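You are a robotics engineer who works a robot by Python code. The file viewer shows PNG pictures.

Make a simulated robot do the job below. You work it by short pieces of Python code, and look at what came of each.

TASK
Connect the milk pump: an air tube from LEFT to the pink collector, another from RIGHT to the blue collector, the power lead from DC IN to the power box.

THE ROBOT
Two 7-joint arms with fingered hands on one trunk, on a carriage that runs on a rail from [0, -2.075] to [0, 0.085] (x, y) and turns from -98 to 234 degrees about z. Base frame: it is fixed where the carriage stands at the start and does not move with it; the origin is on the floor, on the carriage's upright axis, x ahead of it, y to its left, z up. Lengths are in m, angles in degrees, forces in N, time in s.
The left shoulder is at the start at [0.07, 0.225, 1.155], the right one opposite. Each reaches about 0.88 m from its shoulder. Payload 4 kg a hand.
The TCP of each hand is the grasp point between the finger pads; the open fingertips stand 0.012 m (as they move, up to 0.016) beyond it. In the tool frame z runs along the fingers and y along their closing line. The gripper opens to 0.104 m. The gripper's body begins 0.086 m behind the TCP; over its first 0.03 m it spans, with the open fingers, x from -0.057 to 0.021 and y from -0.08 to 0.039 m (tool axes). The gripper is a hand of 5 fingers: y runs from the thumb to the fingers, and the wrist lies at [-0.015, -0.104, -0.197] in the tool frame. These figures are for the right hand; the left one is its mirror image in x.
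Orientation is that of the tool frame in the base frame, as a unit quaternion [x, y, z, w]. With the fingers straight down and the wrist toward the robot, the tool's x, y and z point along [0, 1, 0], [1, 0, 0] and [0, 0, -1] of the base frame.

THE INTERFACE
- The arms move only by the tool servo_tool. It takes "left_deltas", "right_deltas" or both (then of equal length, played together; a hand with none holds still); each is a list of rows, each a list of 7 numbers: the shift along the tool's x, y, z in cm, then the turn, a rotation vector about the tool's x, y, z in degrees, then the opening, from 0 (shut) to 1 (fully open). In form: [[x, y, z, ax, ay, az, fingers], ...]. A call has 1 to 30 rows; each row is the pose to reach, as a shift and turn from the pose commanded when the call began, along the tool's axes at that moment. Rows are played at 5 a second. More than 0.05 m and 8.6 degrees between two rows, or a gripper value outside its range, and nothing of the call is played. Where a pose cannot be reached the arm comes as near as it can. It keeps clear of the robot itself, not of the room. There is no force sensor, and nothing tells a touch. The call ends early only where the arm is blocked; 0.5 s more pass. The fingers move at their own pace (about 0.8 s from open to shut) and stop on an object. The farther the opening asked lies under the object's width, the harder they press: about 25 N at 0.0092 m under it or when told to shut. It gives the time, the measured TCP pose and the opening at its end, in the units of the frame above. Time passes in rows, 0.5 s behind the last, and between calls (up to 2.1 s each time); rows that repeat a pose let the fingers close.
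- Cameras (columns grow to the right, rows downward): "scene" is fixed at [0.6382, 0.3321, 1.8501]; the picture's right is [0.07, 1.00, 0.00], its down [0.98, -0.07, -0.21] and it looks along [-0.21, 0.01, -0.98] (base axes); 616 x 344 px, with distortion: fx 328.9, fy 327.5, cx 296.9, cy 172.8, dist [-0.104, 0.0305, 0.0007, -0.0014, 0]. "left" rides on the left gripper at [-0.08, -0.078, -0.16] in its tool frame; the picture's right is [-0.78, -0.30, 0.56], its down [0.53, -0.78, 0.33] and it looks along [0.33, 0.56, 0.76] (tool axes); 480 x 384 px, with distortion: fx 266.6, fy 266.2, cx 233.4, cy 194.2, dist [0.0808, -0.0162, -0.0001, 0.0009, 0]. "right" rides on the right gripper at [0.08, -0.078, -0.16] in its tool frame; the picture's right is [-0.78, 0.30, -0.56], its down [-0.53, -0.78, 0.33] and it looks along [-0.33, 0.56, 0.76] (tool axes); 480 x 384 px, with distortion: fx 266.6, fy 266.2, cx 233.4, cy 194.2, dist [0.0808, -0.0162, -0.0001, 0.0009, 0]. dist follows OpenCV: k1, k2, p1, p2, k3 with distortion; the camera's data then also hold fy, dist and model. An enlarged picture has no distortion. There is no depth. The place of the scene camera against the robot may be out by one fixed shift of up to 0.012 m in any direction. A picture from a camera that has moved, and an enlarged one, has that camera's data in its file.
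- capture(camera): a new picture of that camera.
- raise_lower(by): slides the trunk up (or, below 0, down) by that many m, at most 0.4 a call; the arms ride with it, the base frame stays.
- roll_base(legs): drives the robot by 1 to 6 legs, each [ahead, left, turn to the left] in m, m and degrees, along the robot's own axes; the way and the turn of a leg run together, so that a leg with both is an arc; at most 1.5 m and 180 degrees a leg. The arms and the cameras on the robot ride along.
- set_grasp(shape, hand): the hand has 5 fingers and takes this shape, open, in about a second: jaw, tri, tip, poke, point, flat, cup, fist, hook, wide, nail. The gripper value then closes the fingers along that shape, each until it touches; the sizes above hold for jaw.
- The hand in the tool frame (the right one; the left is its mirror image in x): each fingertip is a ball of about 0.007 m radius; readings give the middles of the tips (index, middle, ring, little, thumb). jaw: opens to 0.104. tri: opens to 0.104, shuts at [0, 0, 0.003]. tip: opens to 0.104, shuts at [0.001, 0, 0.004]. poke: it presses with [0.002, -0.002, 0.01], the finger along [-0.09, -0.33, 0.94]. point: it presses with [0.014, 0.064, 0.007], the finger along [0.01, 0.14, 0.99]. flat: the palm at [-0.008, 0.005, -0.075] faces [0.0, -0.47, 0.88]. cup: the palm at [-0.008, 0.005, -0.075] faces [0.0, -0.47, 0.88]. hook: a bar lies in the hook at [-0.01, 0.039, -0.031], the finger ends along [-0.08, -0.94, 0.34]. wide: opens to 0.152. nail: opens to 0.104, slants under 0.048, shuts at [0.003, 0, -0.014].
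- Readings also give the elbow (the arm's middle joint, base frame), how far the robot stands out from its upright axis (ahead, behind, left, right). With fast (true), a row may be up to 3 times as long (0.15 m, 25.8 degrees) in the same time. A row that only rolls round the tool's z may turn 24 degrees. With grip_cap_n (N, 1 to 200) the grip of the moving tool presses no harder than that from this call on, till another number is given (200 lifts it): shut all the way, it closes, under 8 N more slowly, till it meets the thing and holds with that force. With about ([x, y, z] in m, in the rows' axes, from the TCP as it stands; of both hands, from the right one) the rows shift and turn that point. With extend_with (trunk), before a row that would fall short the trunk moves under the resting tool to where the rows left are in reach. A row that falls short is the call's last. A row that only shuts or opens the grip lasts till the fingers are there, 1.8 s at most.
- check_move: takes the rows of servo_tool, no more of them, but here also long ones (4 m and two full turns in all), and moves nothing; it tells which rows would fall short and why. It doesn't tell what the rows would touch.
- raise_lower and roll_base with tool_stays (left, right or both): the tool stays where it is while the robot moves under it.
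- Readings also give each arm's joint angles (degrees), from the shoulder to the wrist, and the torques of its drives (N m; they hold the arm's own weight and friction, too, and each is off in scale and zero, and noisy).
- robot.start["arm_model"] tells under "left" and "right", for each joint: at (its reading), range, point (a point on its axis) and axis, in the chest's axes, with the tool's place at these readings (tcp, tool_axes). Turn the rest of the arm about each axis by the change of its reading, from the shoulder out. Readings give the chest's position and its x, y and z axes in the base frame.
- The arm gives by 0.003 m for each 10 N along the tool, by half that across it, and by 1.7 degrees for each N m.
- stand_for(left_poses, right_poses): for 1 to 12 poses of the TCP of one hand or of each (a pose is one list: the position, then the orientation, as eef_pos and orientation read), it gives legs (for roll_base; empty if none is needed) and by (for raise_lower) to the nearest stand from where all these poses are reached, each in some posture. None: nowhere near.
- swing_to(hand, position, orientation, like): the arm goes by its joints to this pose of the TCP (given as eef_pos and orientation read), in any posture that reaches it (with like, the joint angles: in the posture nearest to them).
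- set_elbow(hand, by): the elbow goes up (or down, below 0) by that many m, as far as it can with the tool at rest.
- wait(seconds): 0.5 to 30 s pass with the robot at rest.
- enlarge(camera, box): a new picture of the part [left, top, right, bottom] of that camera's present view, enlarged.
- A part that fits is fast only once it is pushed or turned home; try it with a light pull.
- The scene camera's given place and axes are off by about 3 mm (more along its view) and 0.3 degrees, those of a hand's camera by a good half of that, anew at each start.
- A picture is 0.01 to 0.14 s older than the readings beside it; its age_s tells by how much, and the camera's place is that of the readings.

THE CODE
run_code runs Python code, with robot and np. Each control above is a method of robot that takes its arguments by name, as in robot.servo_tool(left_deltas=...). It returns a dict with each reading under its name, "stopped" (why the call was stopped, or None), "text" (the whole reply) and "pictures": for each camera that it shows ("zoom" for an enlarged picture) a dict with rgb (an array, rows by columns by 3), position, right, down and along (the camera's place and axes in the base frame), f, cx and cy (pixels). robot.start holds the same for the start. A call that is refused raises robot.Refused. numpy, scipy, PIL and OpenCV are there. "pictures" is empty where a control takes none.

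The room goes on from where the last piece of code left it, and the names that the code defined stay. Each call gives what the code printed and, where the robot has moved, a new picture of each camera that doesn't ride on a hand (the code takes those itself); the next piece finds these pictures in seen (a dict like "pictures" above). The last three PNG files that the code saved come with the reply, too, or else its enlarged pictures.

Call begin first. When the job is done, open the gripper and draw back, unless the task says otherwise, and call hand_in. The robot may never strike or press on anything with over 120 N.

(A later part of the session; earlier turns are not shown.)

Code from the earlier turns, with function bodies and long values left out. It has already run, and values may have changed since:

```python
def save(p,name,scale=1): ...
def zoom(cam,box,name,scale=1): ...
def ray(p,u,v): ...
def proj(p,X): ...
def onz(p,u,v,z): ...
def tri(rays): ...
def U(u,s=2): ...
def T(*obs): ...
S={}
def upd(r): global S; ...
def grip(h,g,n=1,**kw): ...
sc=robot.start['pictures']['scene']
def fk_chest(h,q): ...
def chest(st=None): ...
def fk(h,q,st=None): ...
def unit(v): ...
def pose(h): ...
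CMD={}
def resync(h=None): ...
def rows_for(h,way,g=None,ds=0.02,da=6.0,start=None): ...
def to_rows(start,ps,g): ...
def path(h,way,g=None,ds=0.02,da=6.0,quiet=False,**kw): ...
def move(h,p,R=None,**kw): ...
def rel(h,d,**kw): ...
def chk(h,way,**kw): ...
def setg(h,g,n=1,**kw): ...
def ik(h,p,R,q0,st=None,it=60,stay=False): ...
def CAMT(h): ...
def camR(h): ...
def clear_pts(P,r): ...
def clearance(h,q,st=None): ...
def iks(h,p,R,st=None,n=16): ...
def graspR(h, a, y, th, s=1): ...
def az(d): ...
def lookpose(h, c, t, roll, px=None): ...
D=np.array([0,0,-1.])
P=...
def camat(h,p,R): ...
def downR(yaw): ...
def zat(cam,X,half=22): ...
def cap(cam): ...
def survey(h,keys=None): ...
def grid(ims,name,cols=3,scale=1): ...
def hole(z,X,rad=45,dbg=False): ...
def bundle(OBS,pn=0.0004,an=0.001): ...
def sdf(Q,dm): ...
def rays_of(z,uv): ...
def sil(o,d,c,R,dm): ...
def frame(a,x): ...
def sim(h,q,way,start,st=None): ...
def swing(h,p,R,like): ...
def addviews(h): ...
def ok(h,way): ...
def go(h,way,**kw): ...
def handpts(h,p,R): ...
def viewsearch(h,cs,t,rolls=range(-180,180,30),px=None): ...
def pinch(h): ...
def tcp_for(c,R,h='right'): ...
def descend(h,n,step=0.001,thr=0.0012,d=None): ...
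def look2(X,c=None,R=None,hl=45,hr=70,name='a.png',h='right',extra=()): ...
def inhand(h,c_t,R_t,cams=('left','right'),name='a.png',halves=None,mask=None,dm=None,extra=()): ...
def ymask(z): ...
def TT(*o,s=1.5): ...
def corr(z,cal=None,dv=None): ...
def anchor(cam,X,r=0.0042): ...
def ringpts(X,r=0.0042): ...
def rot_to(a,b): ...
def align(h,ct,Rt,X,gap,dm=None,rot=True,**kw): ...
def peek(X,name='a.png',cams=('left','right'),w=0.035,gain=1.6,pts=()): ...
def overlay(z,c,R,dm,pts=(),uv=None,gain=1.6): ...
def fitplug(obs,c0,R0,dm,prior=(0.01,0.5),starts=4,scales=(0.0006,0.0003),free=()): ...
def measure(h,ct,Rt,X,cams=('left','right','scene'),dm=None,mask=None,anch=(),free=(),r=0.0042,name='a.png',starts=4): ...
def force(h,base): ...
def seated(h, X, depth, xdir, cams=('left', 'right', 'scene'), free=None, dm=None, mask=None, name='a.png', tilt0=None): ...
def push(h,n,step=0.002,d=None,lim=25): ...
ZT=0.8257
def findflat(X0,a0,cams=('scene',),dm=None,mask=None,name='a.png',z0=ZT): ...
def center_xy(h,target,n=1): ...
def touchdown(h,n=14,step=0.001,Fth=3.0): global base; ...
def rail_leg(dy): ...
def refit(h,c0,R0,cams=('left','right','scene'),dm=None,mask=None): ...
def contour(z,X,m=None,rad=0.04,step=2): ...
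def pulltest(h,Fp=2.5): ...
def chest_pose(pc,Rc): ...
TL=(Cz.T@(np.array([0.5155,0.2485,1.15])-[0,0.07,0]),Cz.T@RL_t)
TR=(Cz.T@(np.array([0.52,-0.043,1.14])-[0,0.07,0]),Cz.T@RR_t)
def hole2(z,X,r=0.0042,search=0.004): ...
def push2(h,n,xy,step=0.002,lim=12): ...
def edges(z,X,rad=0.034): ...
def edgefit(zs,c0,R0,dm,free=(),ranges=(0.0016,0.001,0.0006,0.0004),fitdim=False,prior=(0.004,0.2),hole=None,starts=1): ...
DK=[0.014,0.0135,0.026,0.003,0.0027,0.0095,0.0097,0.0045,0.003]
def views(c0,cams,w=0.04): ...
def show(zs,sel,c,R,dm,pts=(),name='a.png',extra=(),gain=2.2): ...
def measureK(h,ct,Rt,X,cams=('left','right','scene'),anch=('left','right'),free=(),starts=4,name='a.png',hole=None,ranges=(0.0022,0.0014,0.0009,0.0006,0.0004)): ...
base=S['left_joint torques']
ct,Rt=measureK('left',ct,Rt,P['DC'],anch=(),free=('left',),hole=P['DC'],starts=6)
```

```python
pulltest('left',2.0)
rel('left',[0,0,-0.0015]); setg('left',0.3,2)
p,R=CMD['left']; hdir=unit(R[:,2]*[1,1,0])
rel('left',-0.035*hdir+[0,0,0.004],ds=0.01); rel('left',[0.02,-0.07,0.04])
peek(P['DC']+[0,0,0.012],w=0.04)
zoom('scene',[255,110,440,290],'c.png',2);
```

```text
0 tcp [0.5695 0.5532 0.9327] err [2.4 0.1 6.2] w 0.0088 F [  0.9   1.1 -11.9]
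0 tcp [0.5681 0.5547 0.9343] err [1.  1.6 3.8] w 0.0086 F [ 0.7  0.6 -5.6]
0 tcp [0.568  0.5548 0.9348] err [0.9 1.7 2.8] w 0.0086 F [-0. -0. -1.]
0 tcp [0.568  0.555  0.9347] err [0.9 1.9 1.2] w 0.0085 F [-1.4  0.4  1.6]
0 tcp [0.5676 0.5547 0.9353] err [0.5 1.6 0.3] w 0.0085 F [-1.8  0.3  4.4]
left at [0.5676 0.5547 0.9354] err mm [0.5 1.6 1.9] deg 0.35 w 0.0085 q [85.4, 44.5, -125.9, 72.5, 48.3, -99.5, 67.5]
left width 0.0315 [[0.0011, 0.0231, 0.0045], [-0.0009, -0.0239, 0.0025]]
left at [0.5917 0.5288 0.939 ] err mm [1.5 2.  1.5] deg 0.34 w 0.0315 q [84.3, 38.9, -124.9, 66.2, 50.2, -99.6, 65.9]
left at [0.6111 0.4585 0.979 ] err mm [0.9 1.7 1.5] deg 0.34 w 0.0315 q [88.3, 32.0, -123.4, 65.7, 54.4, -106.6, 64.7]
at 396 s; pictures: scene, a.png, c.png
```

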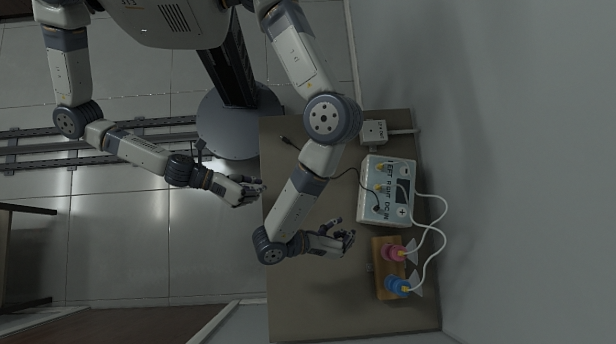

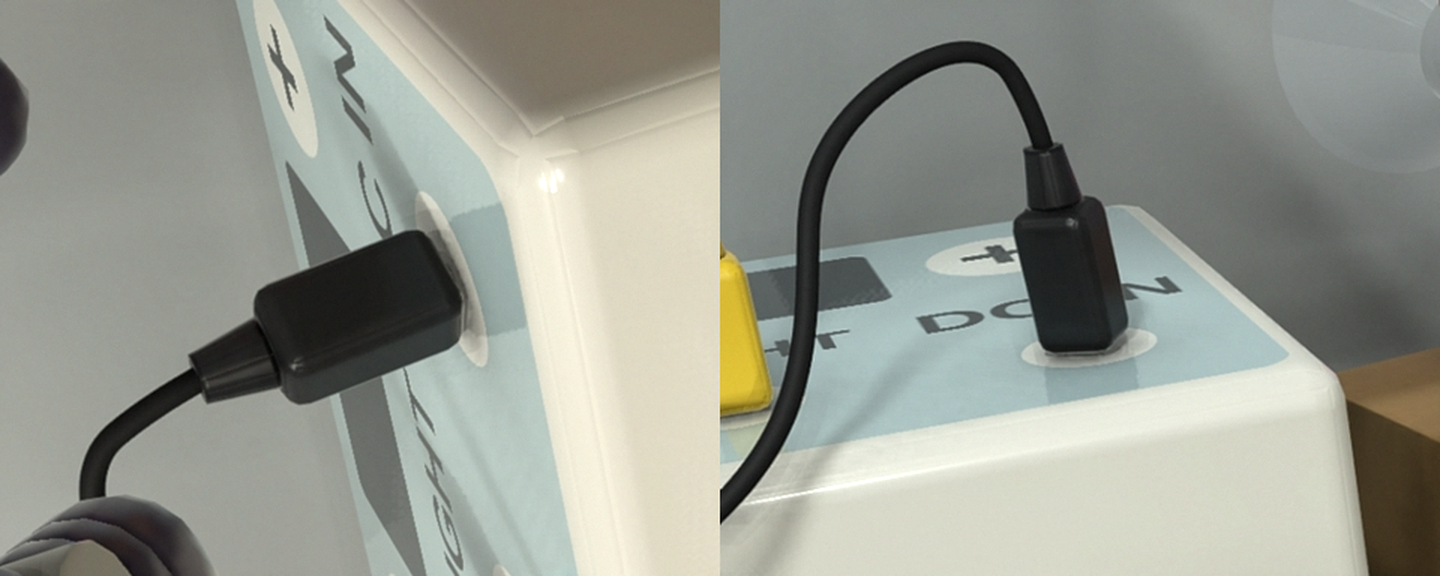

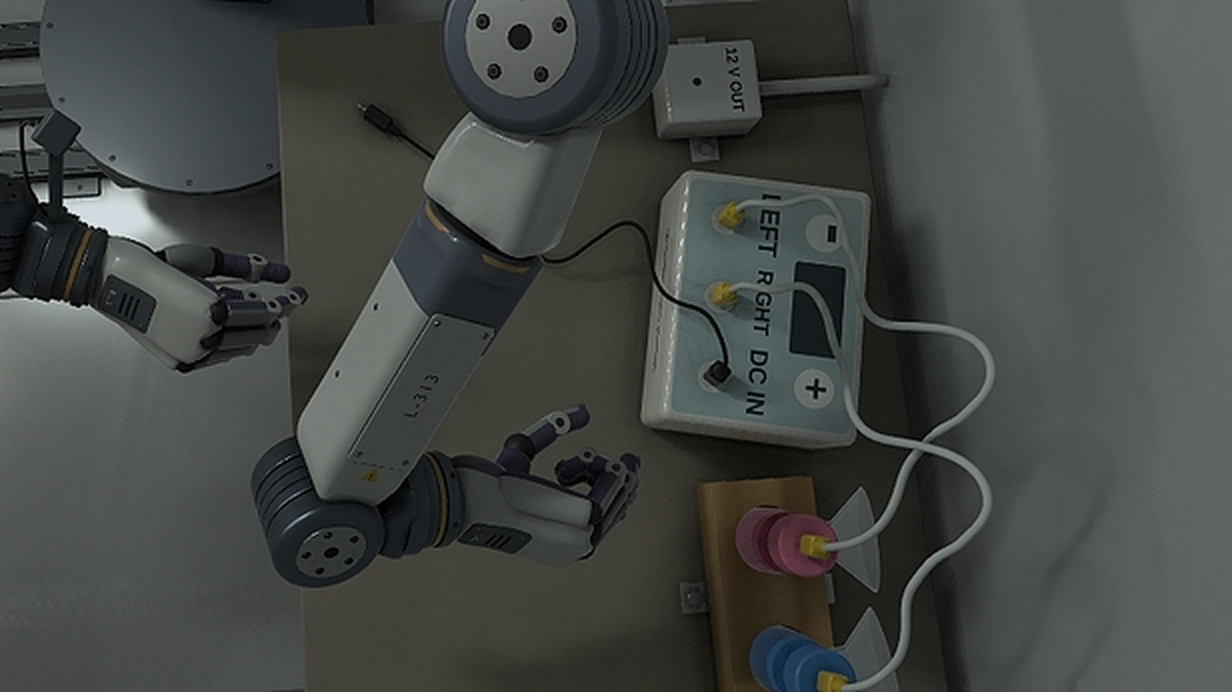

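```python
setg('left',0.1)
up=np.array([0,0,0.10])
pr,Rr=chest_pose(*TR); pl,Rl=chest_pose(*TL)
a=go('right',[((0.50,0.10,1.08),None),(pr+up,Rr)])
b=go('left',[((0.62,0.42,1.06),graspR('left',0.5*az(-70)+0.85*D,az(15),30)),(pl+up,Rl)])
print(S['left_elbow'],S['right_elbow'],S['chest position'])
if a and b:
    upd(robot.roll_base(legs=[rail_leg(-0.05),[0,0,52]])); print(S['robot x, y, heading'],S['left_elbow'],S['left_eef_pos'])
    upd(robot.roll_base(legs=[rail_leg(0.07-S['robot x, y, heading'][1])])); 
    upd(robot.raise_lower(by=1.17-S['chest position'][2])); resync(); print(S['robot x, y, heading'],S['left_elbow'],S['left_eef_pos'],S['right_eef_pos'],S['chest position'])
SH={}
X0=onz(corr(sc),285,140,ZT); print(X0); z0=zat('scene',X0,29); grid([overlay(z0,None,None,DK,gain=2.5)],'a.png',scale=2)
```

```text
left width 0.0075 [[-0.0009, 0.0114, 0.0045], [0.0001, -0.0132, 0.0027]]
plan [13.889  0.187  0.159 14.251] [ 88.  53. -72. 130.  59. -48. -29.]
right at [ 0.5172 -0.0558  1.2424] err mm [1.1 0.7 2.4] deg 0.09 w 0.0092 q [89.1, 52.7, -72.4, 129.8, 59.0, -47.2, -28.5]
plan [10.146  0.062  0.17  25.693] [ 117.   88. -103.  128.   93.  -26.   19.]
left at [0.5228 0.2368 1.2516] err mm [2.9 1.8 1.6] deg 0.3 w 0.0075 q [110.0, 87.5, -96.5, 127.6, 94.6, -25.9, 17.5]
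[0.173, 0.6194, 1.2849] [0.2276, -0.4436, 1.2733] [0.001, 0.0704, 1.2725]
[-0.0, 0.0206, 45.5] [-0.3285, 0.4898, 1.2798] [0.1865, 0.5351, 1.2519]
[-0.0017, 0.0687, 45.7] [-0.33, 0.5365, 1.1793] [0.1868, 0.584, 1.1508] [0.4151, 0.4029, 1.1422] [0.0014, 0.069, 1.1718]
[0.3145 0.3114 0.8257]
at 416 s; pictures: scene, a.png
```

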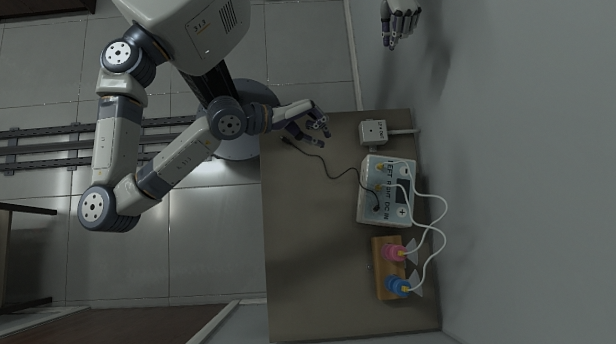

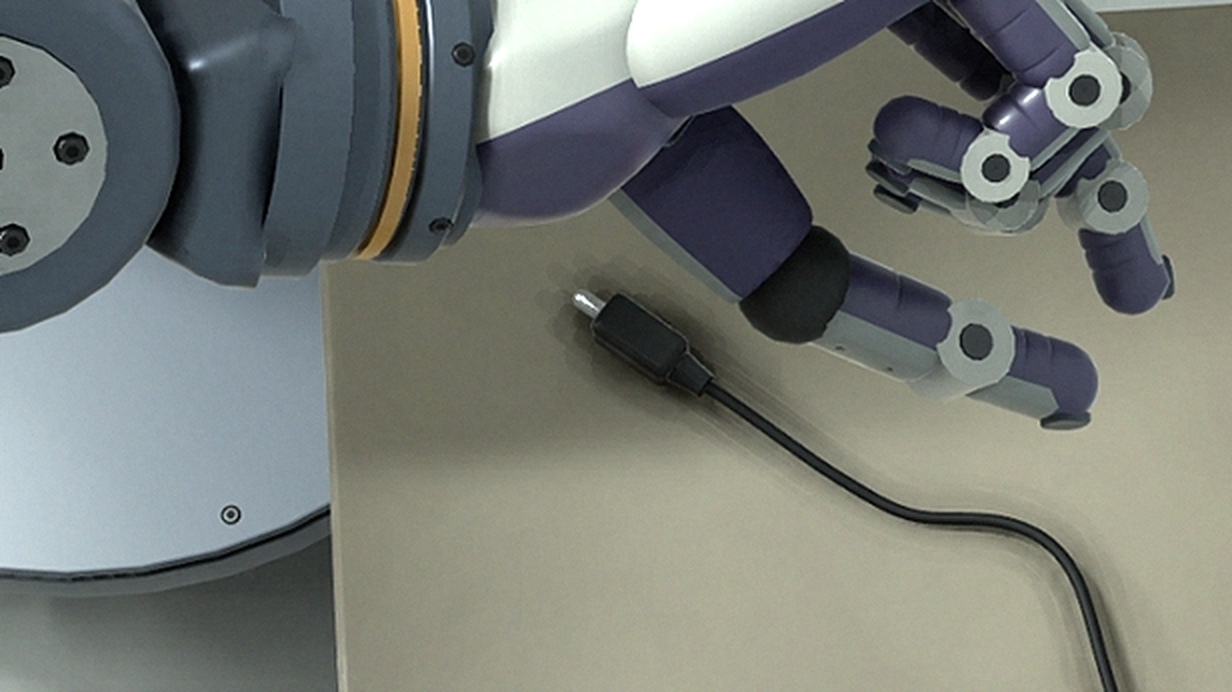

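```python
tk=onz(corr(z0),U(575),U(294),0.8257); bk=onz(corr(z0),U(706),U(385),0.8257); aK=unit(tk-bk); print(tk,bk,np.linalg.norm(tk-bk)); cK=(tk-aK*0.0225+bk+aK*0.0227)/2
azK=np.degrees(np.arctan2(aK[1],aK[0]))%360; RK=frame(aK,az(azK-90)); print(cK,azK)
Rp=graspR('right',aK,az(azK-90),30); Ri=graspR('right',D,az(130),29)
ok('right',[((0.35,0.36,1.0),Rp),(cK,Rp),(cK+[0,0,0.08],Rp),((0.31,0.52,0.93),Ri),(P['box']+[0,0,0.015],Ri)])
VL0=lookpose('left',np.array([0.01,0.55,0.97]),np.array([0.31,0.50,0.85]),-30); print(VL0[0],clear_pts(handpts('left',*VL0),0.012))
go('left',[((0.15,0.57,1.0),None),VL0]); print(S['left_elbow'])
setg('right',0.25)
go('right',[((0.35,0.36,1.0),Rp),(tcp_for(cK+[0,0,0.03],Rp),Rp)])
zs=views(cK,('left','right','scene'))
c,R,_,sel=edgefit(zs,cK,RK,DK,free=('left','scene'),ranges=(0.0016,0.001,0.0006,0.0004),starts=3)
show(zs,sel,c,R,DK,pinch('right'))
```

```text
[0.3012 0.2972 0.8257] [0.3296 0.3316 0.8257] 0.04466622505504044
[0.3153 0.3143 0.8257] 230.4306873714056
plan [15.633  0.043  0.141 49.1  ] [ 70.  10. -98.  96.   1. -53.  12.]
[0.1413 0.5359 0.8263] 0.05653376896648242
plan None [ 123.   94. -146.  128.  145.   -5.  -49.]
NOT MOVED
[-0.33, 0.5365, 1.1793]
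right width 0.0241 [[0.0001, 0.0199, 0.004], [0.0006, -0.0213, 0.0031]]
plan [15.565  0.112  0.158 49.143] [ 69.  36. -87.  94. 118. -70. -37.]
right at [0.3175 0.3169 0.8566] err mm [ 1.1  0.7 -1.3] deg 0.19 w 0.0242 q [67.8, 36.0, -84.9, 94.2, 117.3, -70.7, -36.9]
free shift scene [-0.1 -0.3  0. ]
edgefit n [236, 60] c [0.3146 0.3136 0.8232] axis [-0.63   -0.7737  0.0668] xdir [-0.7672  0.6334  0.1008]
at 422 s; pictures: scene, a.png
```

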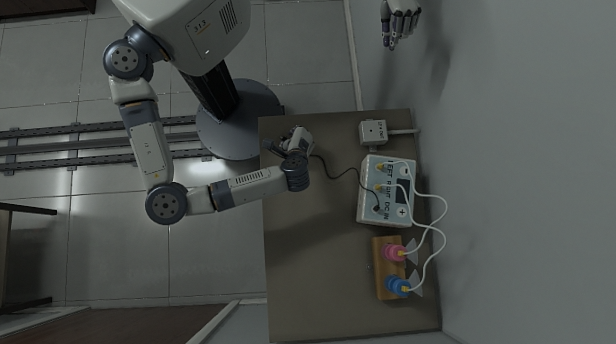

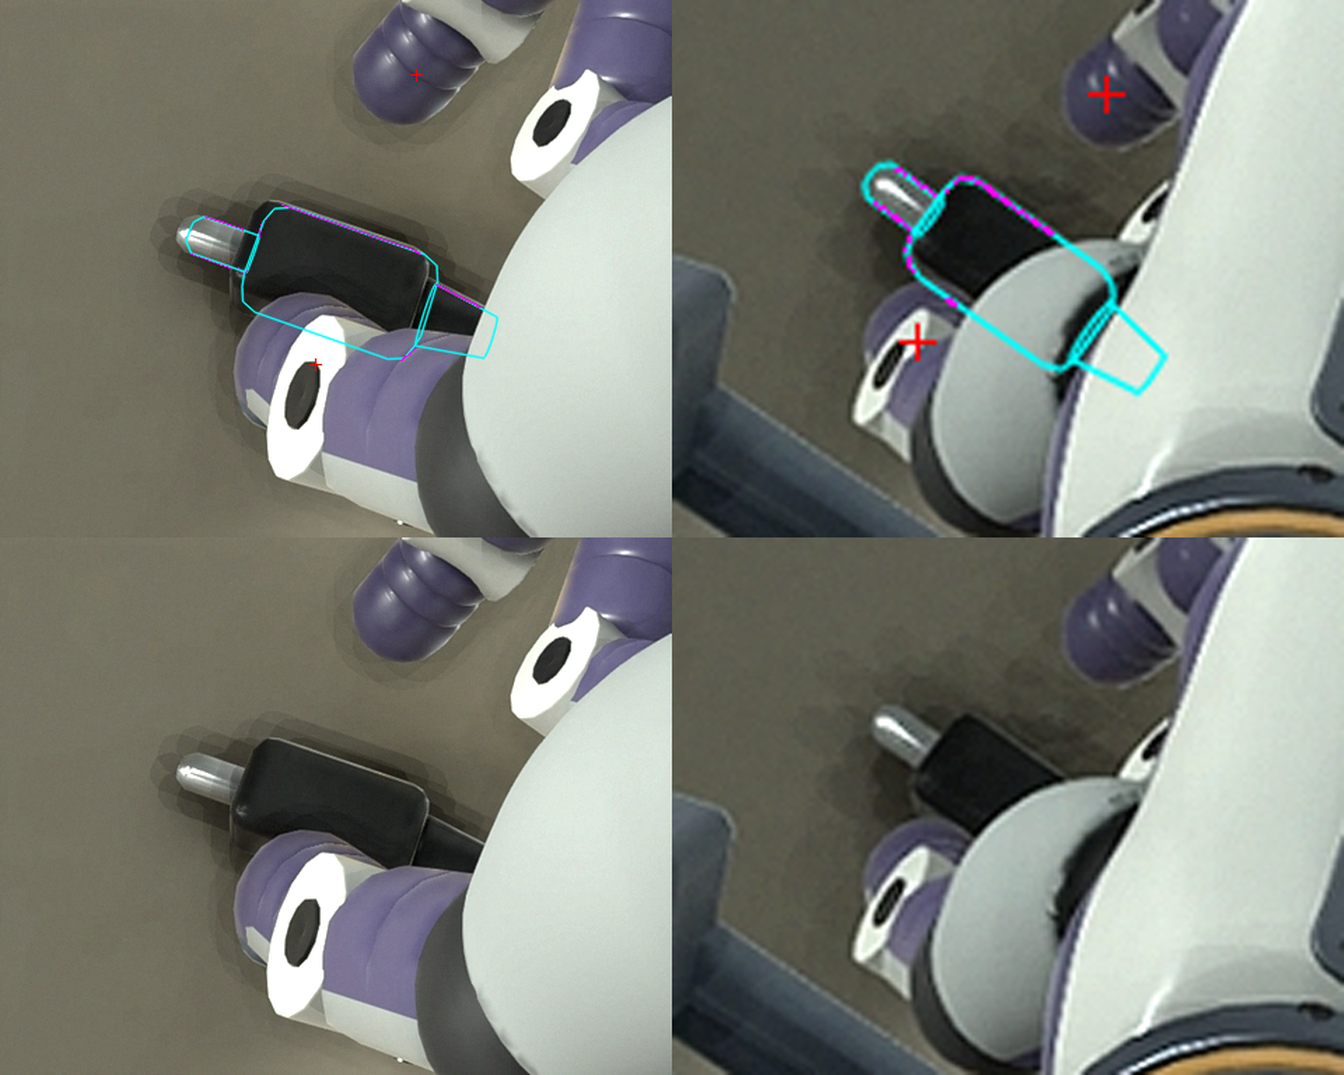

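```python
print(S['left_joint angles'])
for cam,ro in [((0.02,0.55,0.96),-30),((0.02,0.55,0.96),0),((0.02,0.55,0.96),30),((0.03,0.52,0.96),45)]:
    V=lookpose('left',np.array(cam),P['box']+[0,0,0.01],ro); print(cam,ro,V[0],round(clear_pts(handpts('left',*V),0.012),3))
    way=[((0.15,0.57,1.0),None),V]; ok('left',way); chk('left',way)
```

```text
[109.2, 87.5, -95.8, 127.7, 94.4, -25.8, 17.6]
(0.02, 0.55, 0.96) -30 [0.166  0.5738 0.8327] 0.034
plan [12.04   0.103  0.153  0.931] [  71.   73. -123.  108.   79.   32.   51.]
every row is in reach
left fingertips at the last pose, as now bent (base frame): [[0.176, 0.581, 0.832], [0.126, 0.596, 0.844], [0.114, 0.604, 0.834], [0.105, 0.611, 0.827], [0.161, 0.563, 0.827]]
(0.02, 0.55, 0.96) 0 [0.1653 0.6156 0.8475] 0.039
plan [12.04   0.066  0.153  1.295] [  69.   77. -112.  106.   65.   25.   37.]
every row is in reach
left fingertips at the last pose, as now bent (base frame): [[0.176, 0.62, 0.849], [0.129, 0.633, 0.872], [0.118, 0.647, 0.867], [0.11, 0.657, 0.866], [0.159, 0.609, 0.837]]
(0.02, 0.55, 0.96) 30 [0.1709 0.6448 0.8804] 0.042
plan None [ 133.   94. -146.  127.  149.   -2.  -65.]
every row is in reach
left fingertips at the last pose, as now bent (base frame): [[0.183, 0.646, 0.883], [0.138, 0.652, 0.913], [0.129, 0.667, 0.916], [0.122, 0.678, 0.92], [0.163, 0.644, 0.868]]
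(0.03, 0.52, 0.96) 45 [0.1736 0.6379 0.9003] 0.062
plan None [ 132.   93. -146.  128.   72.   -1.    9.]
every row is in reach
left fingertips at the last pose, as now bent (base frame): [[0.185, 0.638, 0.902], [0.142, 0.635, 0.934], [0.133, 0.649, 0.942], [0.126, 0.658, 0.949], [0.166, 0.639, 0.889]]
at 422 s; pictures: scene
```

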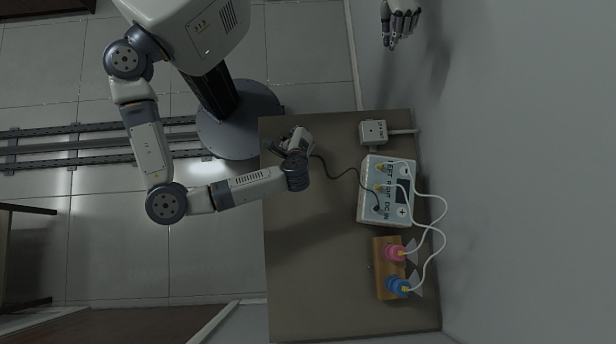

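```python
V=lookpose('left',np.array((-0.005,0.56,0.955)),P['box']+[0,0,0.01],-10); print(V[0])
way=[((0.14,0.58,1.0),None),V]; r=chk('left',way)
if 'every row is in reach' in r['text']: path('left',way); print(S['left_elbow'])
tgt=cK-0.0015*aK
move('right',tcp_for(tgt+[0,0,0.010],Rp),Rp,ds=0.008); center_xy('right',tgt,2)
t=touchdown('right',Fth=3.5); print(np.mean(pinch('right'),axis=0)-tgt)
peek(cK,cams=('left','right','scene'),name='b.png',gain=2.2)
```

```text
[0.1457 0.607  0.8403]
every row is in reach
left fingertips at the last pose, as now bent (base frame): [[0.157, 0.612, 0.842], [0.108, 0.629, 0.859], [0.097, 0.641, 0.852], [0.089, 0.651, 0.849], [0.14, 0.599, 0.831]]
left at [0.1455 0.6073 0.8388] err mm [-0.2  0.3 -1.5] deg 0.17 w 0.0075 q [-12.8, 36.7, 9.0, 103.1, 105.9, -43.1, -28.9]
[-0.2876, 0.3917, 0.9013]
right at [0.3201 0.3187 0.8372] err mm [ 2.8  1.3 -0.7] deg 0.19 w 0.0242 q [66.9, 35.4, -86.4, 92.4, 117.1, -69.5, -39.0]
xy off [-3.  -1.2 -0. ]
xy off [ 1.5  0.4 -0. ]
0 [0.3177 0.3174 0.8342] err [ 1.6  0.6 -1.7] tips 0.8308 0.8318 F [-0.1 -0.2 -0.4]
1 [0.3171 0.3182 0.8332] err [ 1.   1.4 -1.7] tips 0.8298 0.8308 F [-0.1 -0.2 -0.5]
2 [0.3171 0.3183 0.8327] err [ 1.   1.5 -1.2] tips 0.8293 0.8303 F [ 0.4 -0.2 -1.2]
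3 [0.3178 0.3184 0.8345] err [1.7 1.6 1.6] tips 0.8311 0.8321 F [-0.  -0.5 -1.8]
4 [0.3172 0.3178 0.8315] err [ 1.1  1.  -0.4] tips 0.8281 0.8303 F [ 0.1 -0.5 -3.1]
5 [0.3181 0.3168 0.8303] err [ 2.   0.  -0.6] tips 0.8288 0.8296 F [-0.9  0.5 -2.6]
6 [0.315  0.3197 0.8327] err [-1.1  2.9  2.8] tips 0.8298 0.831 F [ 0.4 -0.4 -8.6]
[-0.0031  0.0027  0.0047]
at 435 s; pictures: scene, b.png
```

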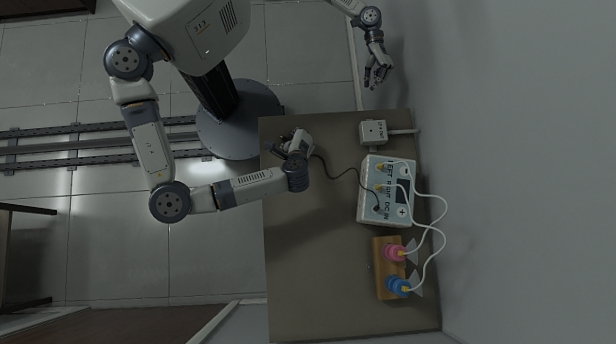

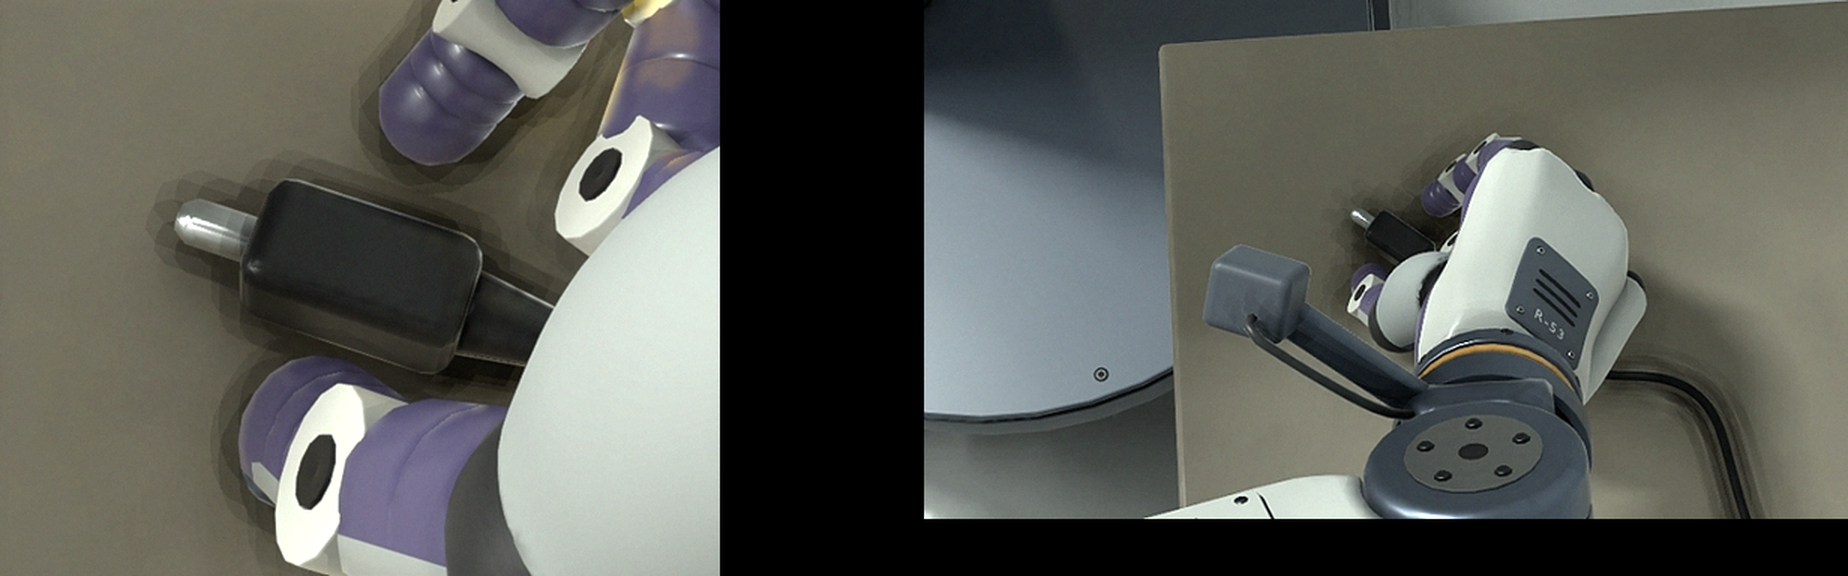

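```python
rel('right',[0.0003,-0.0008,0.0017]); print(force('right',base),np.mean(pinch('right'),axis=0)-tgt)
setg('right',0.0,4); print(force('right',base))
rel('right',[0.003,0.003,0.04],ds=0.008); print(S['right_width'])
p,R=pose('right'); c0=p+R@np.array([0.0005,0,0.006])
zs=views(c0,('left','right','scene'))
c,Rr,_,sel=edgefit(zs,c0,RK,DK,free=('left','scene'),ranges=(0.0025,0.0016,0.001,0.0006,0.0004),starts=5)
show(zs,sel,c,Rr,DK,pinch('right')); ct,Rt=R.T@(c-p),R.T@Rr; print(ct,Rt[:,2],Rt[:,0])
```

```text
right at [0.3147 0.3192 0.833 ] err mm [-1.7  3.2  1.4] deg 0.24 w 0.0283 q [66.3, 35.1, -86.4, 92.3, 116.7, -69.2, -39.1]
[ 1.9629 -0.6283 -4.9954] [-0.0029  0.0028  0.0042]
right width 0.0286 [[0.0001, 0.0187, 0.003], [-0.0001, -0.021, 0.0021]]
[ 0.5891  1.3287 -5.0111]
right at [0.3204 0.3204 0.8698] err mm [ 1.   1.4 -1.8] deg 0.36 w 0.026 q [70.2, 36.2, -85.5, 94.5, 119.0, -71.1, -36.4]
0.026
free shift scene [-0.1  0.2  0. ]
edgefit n [66, 37] c [0.3192 0.314  0.8664] axis [-0.6454 -0.7596 -0.0807] xdir [-0.7616  0.648  -0.0095]
[ 0.0033 -0.0032  0.0057] [0.8257 0.01   0.5641] [-0.0138  0.9999  0.0024]
at 443 s; pictures: scene, a.png
```

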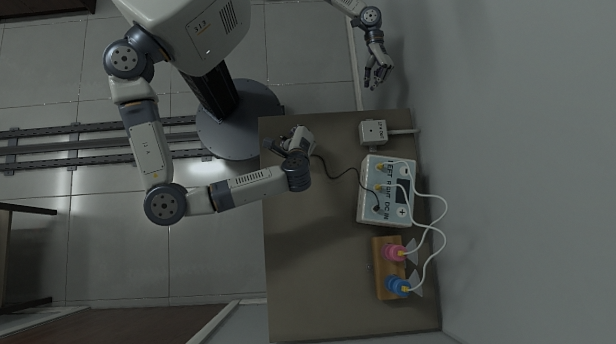

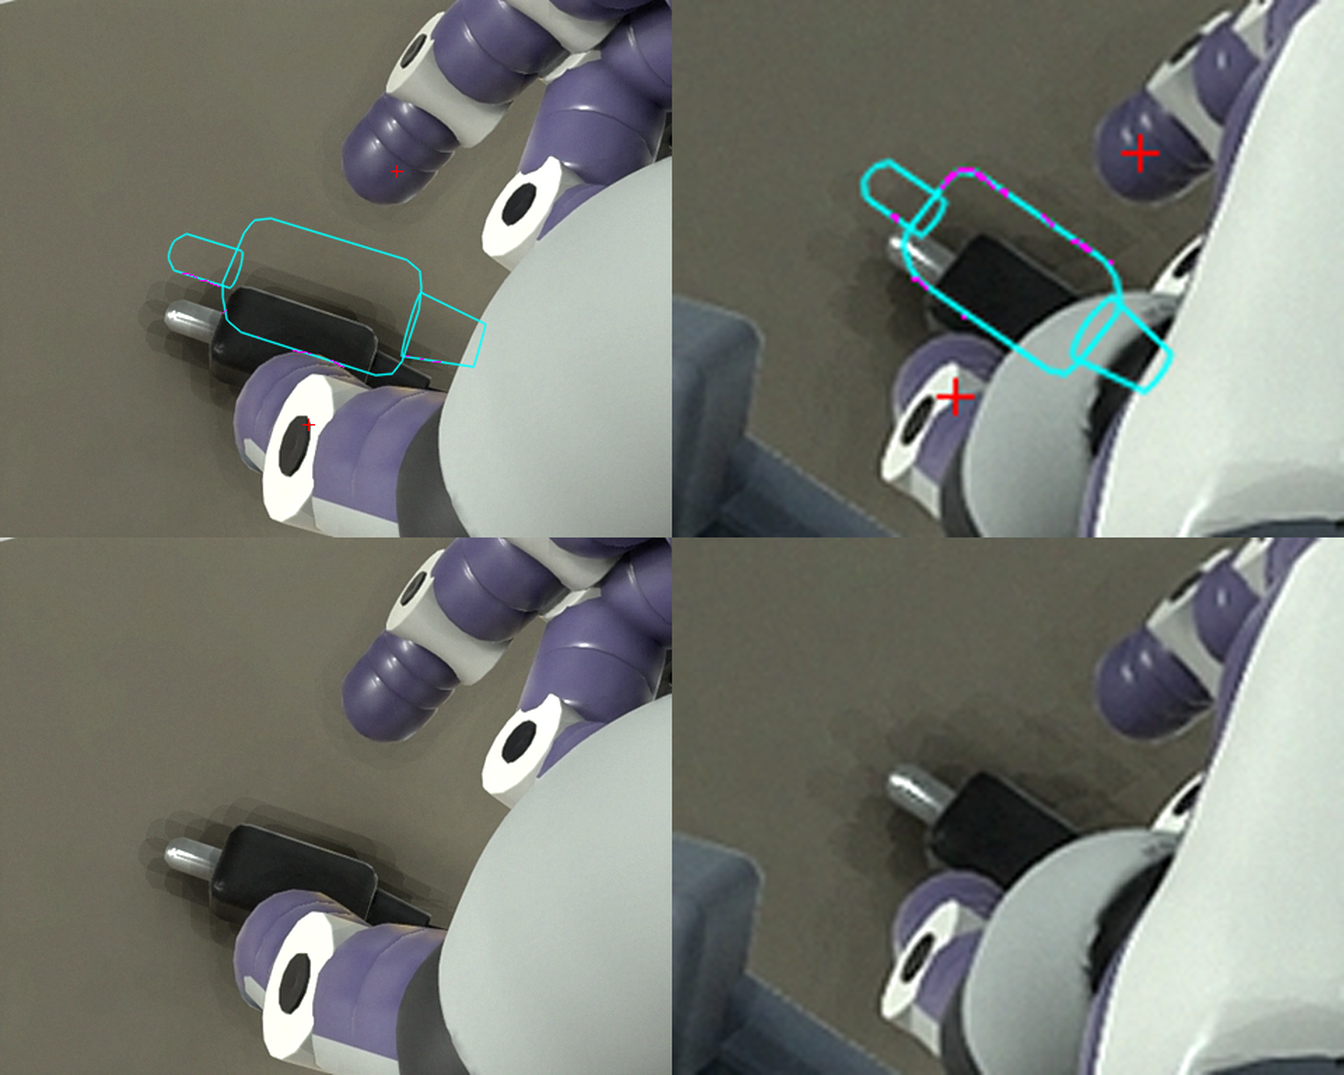

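```python
setg('right',0.4,1); setg('right',0.25,2)
move('right',tcp_for(tgt+[0,0,0.012],Rp),Rp,ds=0.008); rel('right',[0,0,-0.002]); print(np.mean(pinch('right'),axis=0)-tgt)
center_xy('right',tgt,1)
t=touchdown('right',Fth=1.3); print(np.mean(pinch('right'),axis=0)-tgt)
peek(cK,cams=('right','scene'),name='b.png',gain=2.2)
```

```text
right width 0.0376 [[-0.0002, 0.0277, 0.0043], [0.0, -0.0292, 0.0031]]
right width 0.0244 [[0.0004, 0.02, 0.0041], [-0.0005, -0.0212, 0.0023]]
right at [0.3185 0.3187 0.8385] err mm [ 1.2  1.3 -1.4] deg 0.29 w 0.0249 q [67.0, 35.3, -86.2, 92.5, 117.1, -69.6, -38.8]
right at [0.3187 0.3187 0.8374] err mm [ 1.4  1.3 -0.5] deg 0.25 w 0.0249 q [66.8, 35.4, -86.3, 92.5, 116.9, -69.5, -38.9]
[0.0019 0.0016 0.0089]
xy off [-1.9 -1.6 -0. ]
0 [0.3168 0.3169 0.8352] err [ 1.   0.8 -0.7] tips 0.8318 0.833 F [0.  0.1 0.1]
1 [0.3163 0.3165 0.8337] err [ 0.5  0.4 -1.2] tips 0.8303 0.8315 F [ 0.  -0.3  0.4]
2 [0.3164 0.3166 0.8332] err [ 0.6  0.5 -0.7] tips 0.8298 0.8309 F [-0.2 -0.4 -0.9]
3 [0.3175 0.316  0.8336] err [ 1.7 -0.1  0.7] tips 0.8302 0.8314 F [-0.  -0.2 -1.4]
[ 0.0007 -0.0011  0.0051]
at 451 s; pictures: scene, b.png
```

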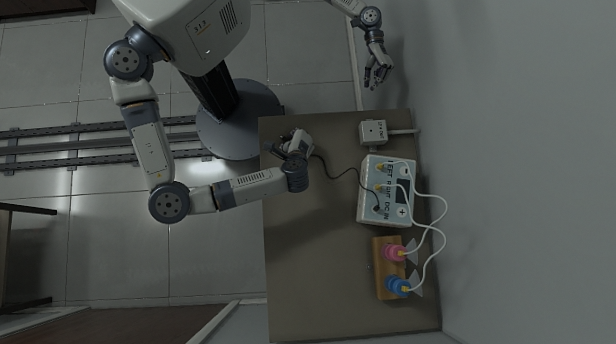

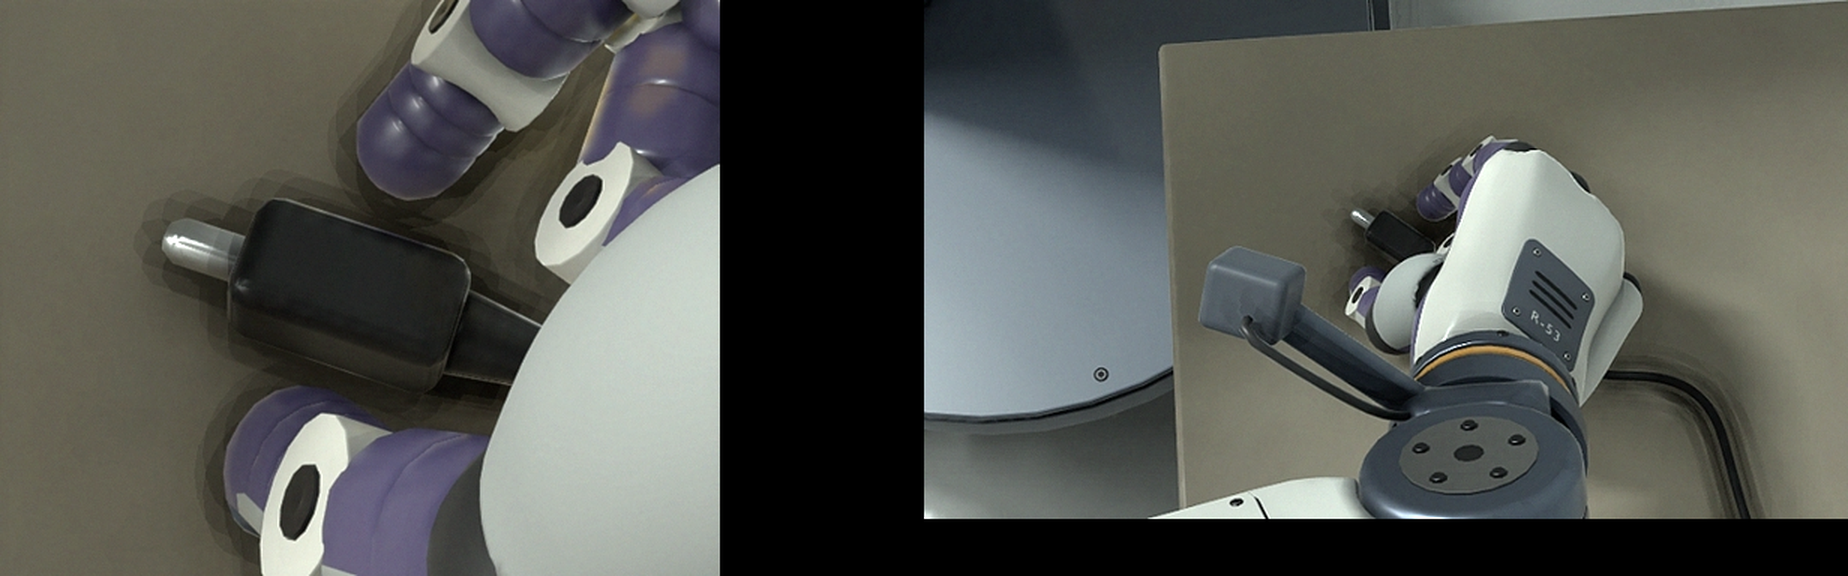

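```python
rel('right',[0,0,-0.0005]); print(force('right',base))
setg('right',0.0,4); print(force('right',base))
if 0.004<S['right_width']<0.017:
    rel('right',[0.003,0.003,0.04],ds=0.008); print(S['right_width'])
    p,R=pose('right'); c0=p+R@np.array([0.0005,0,0.0065])
    zs=views(c0,('left','right','scene'))
    c,Rr,_,sel=edgefit(zs,c0,RK,DK,free=('left','scene'),ranges=(0.0025,0.0016,0.001,0.0006,0.0004),starts=5)
    show(zs,sel,c,Rr,DK,pinch('right')); ct,Rt=R.T@(c-p),R.T@Rr; print(ct,Rt[:,2],Rt[:,0])
else: peek(cK,cams=('right','scene'),name='b.png',gain=2.2)
```

```text
right at [0.3179 0.3165 0.8333] err mm [2.1 0.4 0.9] deg 0.25 w 0.025 q [66.4, 35.2, -86.4, 92.3, 116.6, -69.3, -39.1]
[-0.3914 -0.1552 -3.7821]
right width 0.0057 [[0.0008, 0.0096, 0.0038], [0.0029, -0.0118, 0.0027]]
[ 0.7776 -0.6998 -1.8024]
right at [0.32   0.3199 0.8719] err mm [ 1.2  0.8 -0.5] deg 0.25 w 0.0064 q [69.6, 36.1, -85.0, 94.6, 118.5, -71.2, -36.1]
0.0064
free shift scene [-0.5 -0.7  0.2]
edgefit n [295, 80] c [0.3166 0.3163 0.8661] axis [-0.5926 -0.8055 -0.0004] xdir [-0.8017  0.5898  0.0966]
[0.0013 0.0003 0.0075] [ 0.8655 -0.0597  0.4974] [ 0.1004  0.9934 -0.0554]
at 455 s; pictures: scene, a.png
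```

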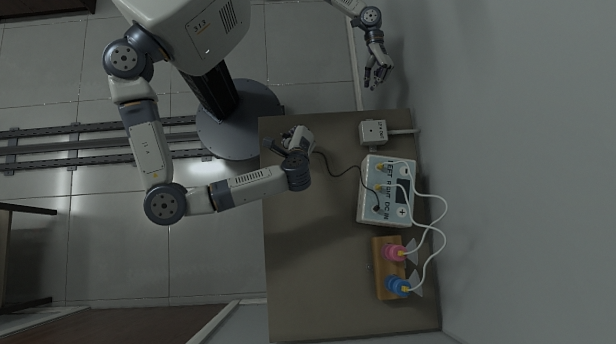

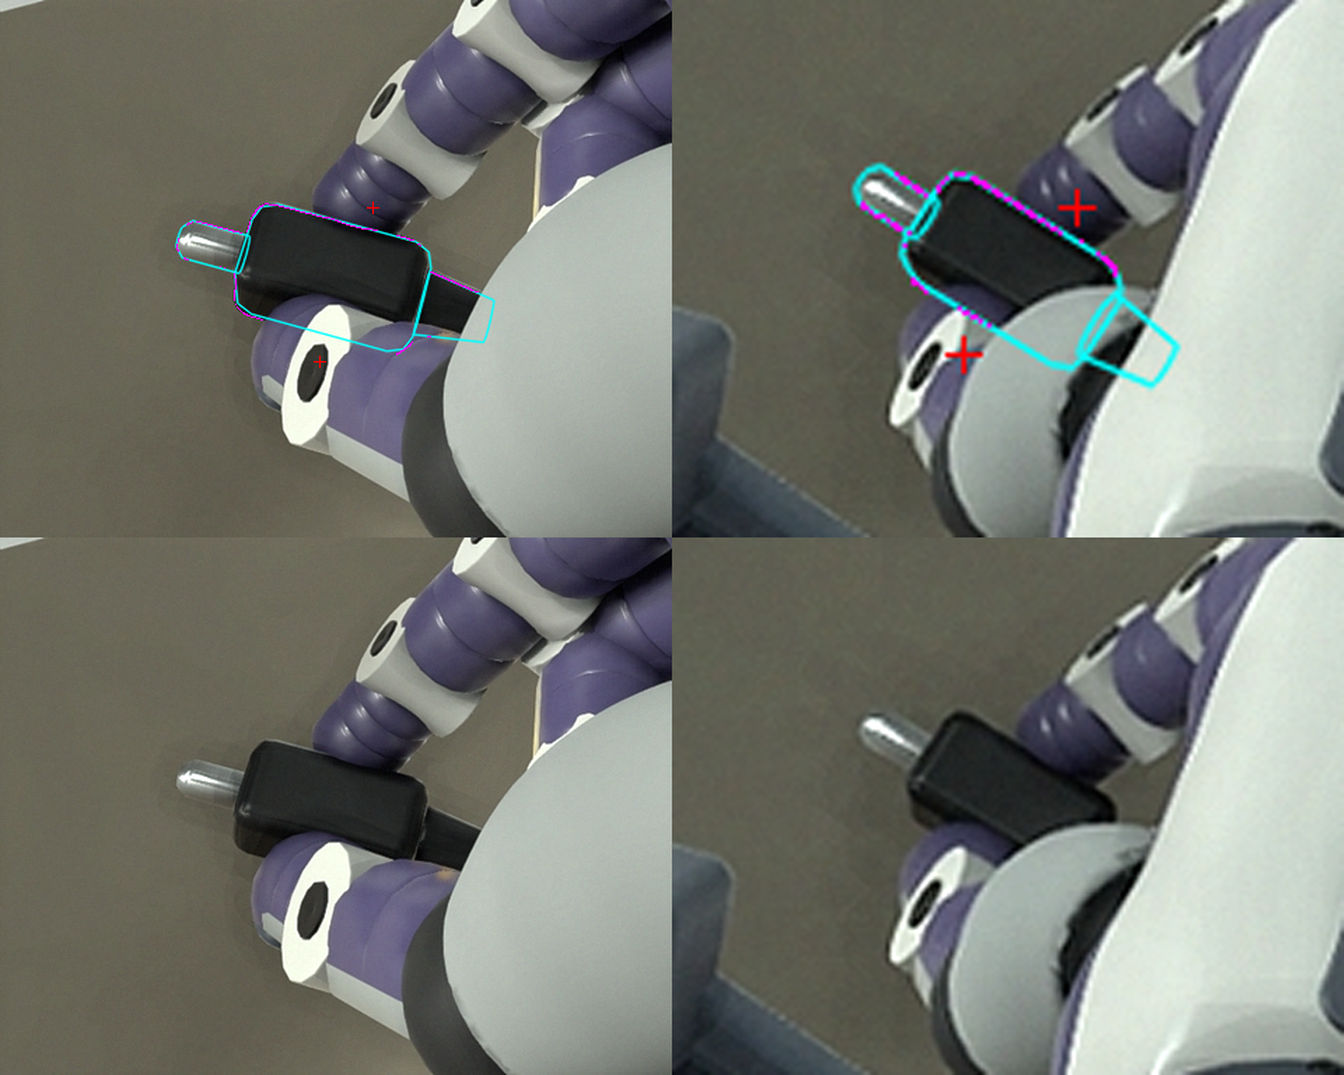

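```python
Ri=graspR('right',D,az(142),29); Rm=graspR('right',0.7*aK+0.7*D,az(141),30)
go('right',[((0.315,0.36,0.93),Rp),((0.305,0.46,0.96),Rm),((0.31,0.545,0.94),Ri)],ds=0.015,da=5)
grid([cap('left'),cap('right')],'b.png',scale=1.5)
zoom('scene',[270,90,440,250],'c.png',2);
```

```text
plan [32.818  0.097  0.175 45.423] [ 71.  21. -91. 109.  12. -45.  -4.]
right at [0.3108 0.5455 0.9394] err mm [ 0.8  0.5 -0.6] deg 0.41 w 0.007 q [70.0, 21.3, -90.1, 109.4, 11.5, -45.7, -4.4]
at 460 s; pictures: scene, b.png, c.png
```

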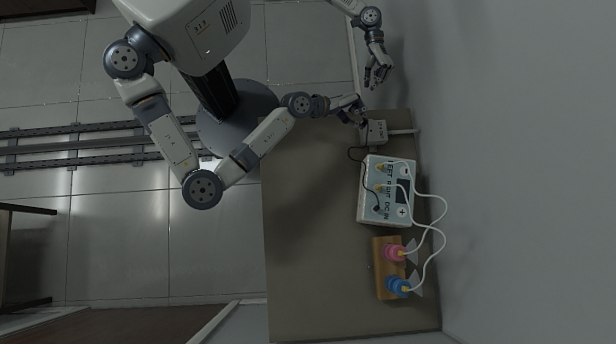

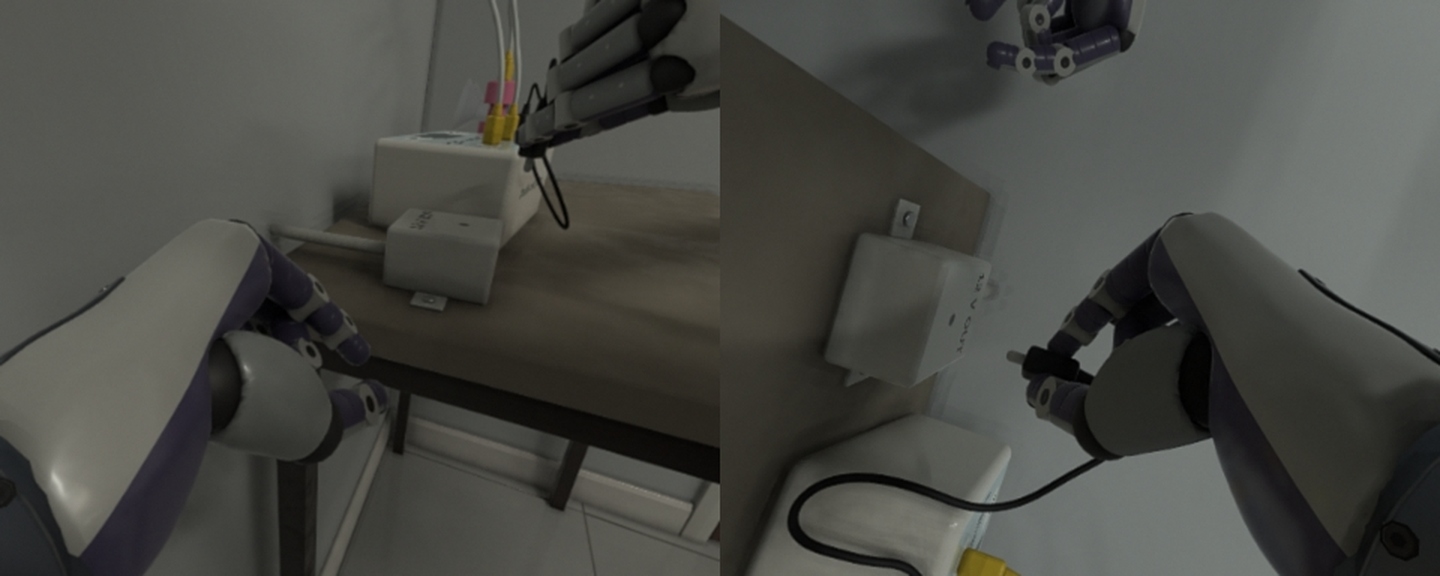

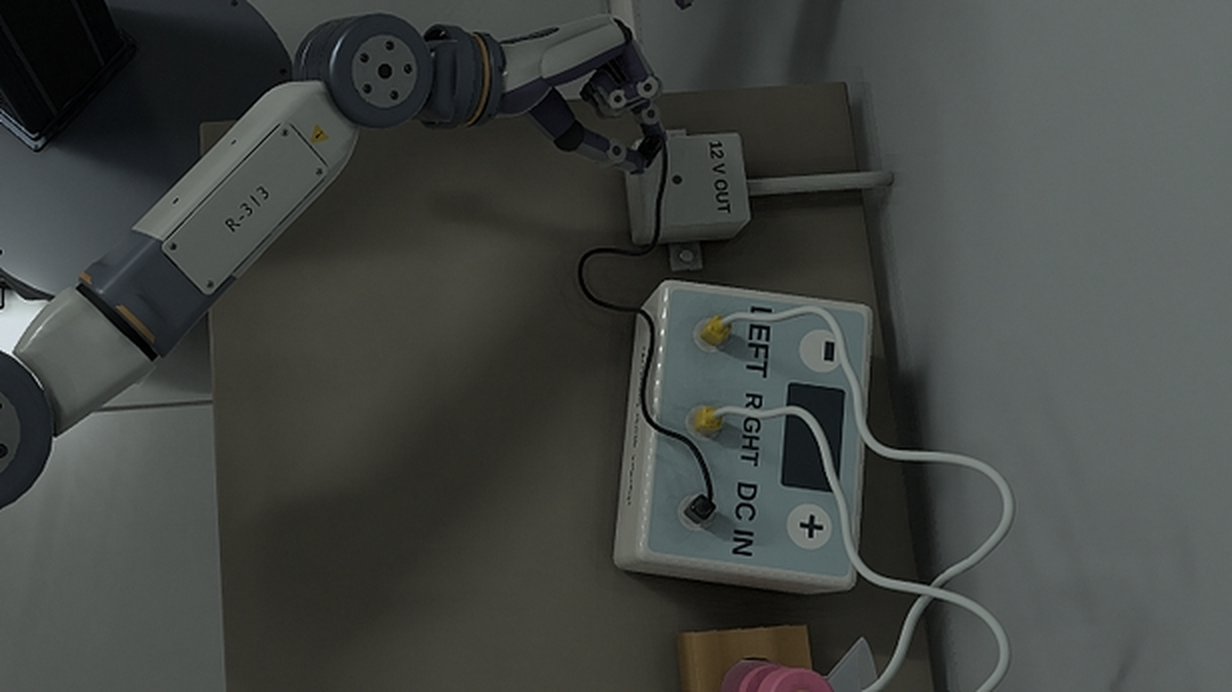

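```python
import inspect
print(pose('right'), S['right_width'])
anchor('scene',P['box'],0.0034)
peek(P['box']+[0,0,0.01],cams=('left','right','scene'),w=0.05,gain=1.6,pts=[P['box']])
```

```text
(array([0.3108, 0.5455, 0.9394]), array([[-0.2954, -0.7865,  0.5423],
       [-0.3768,  0.6175,  0.6904],
       [-0.8779, -0.0004, -0.4788]])) 0.007
scene anchor shift mm [-0.2 -0.4 -0. ] score 0.49
at 460 s; pictures: a.png
```

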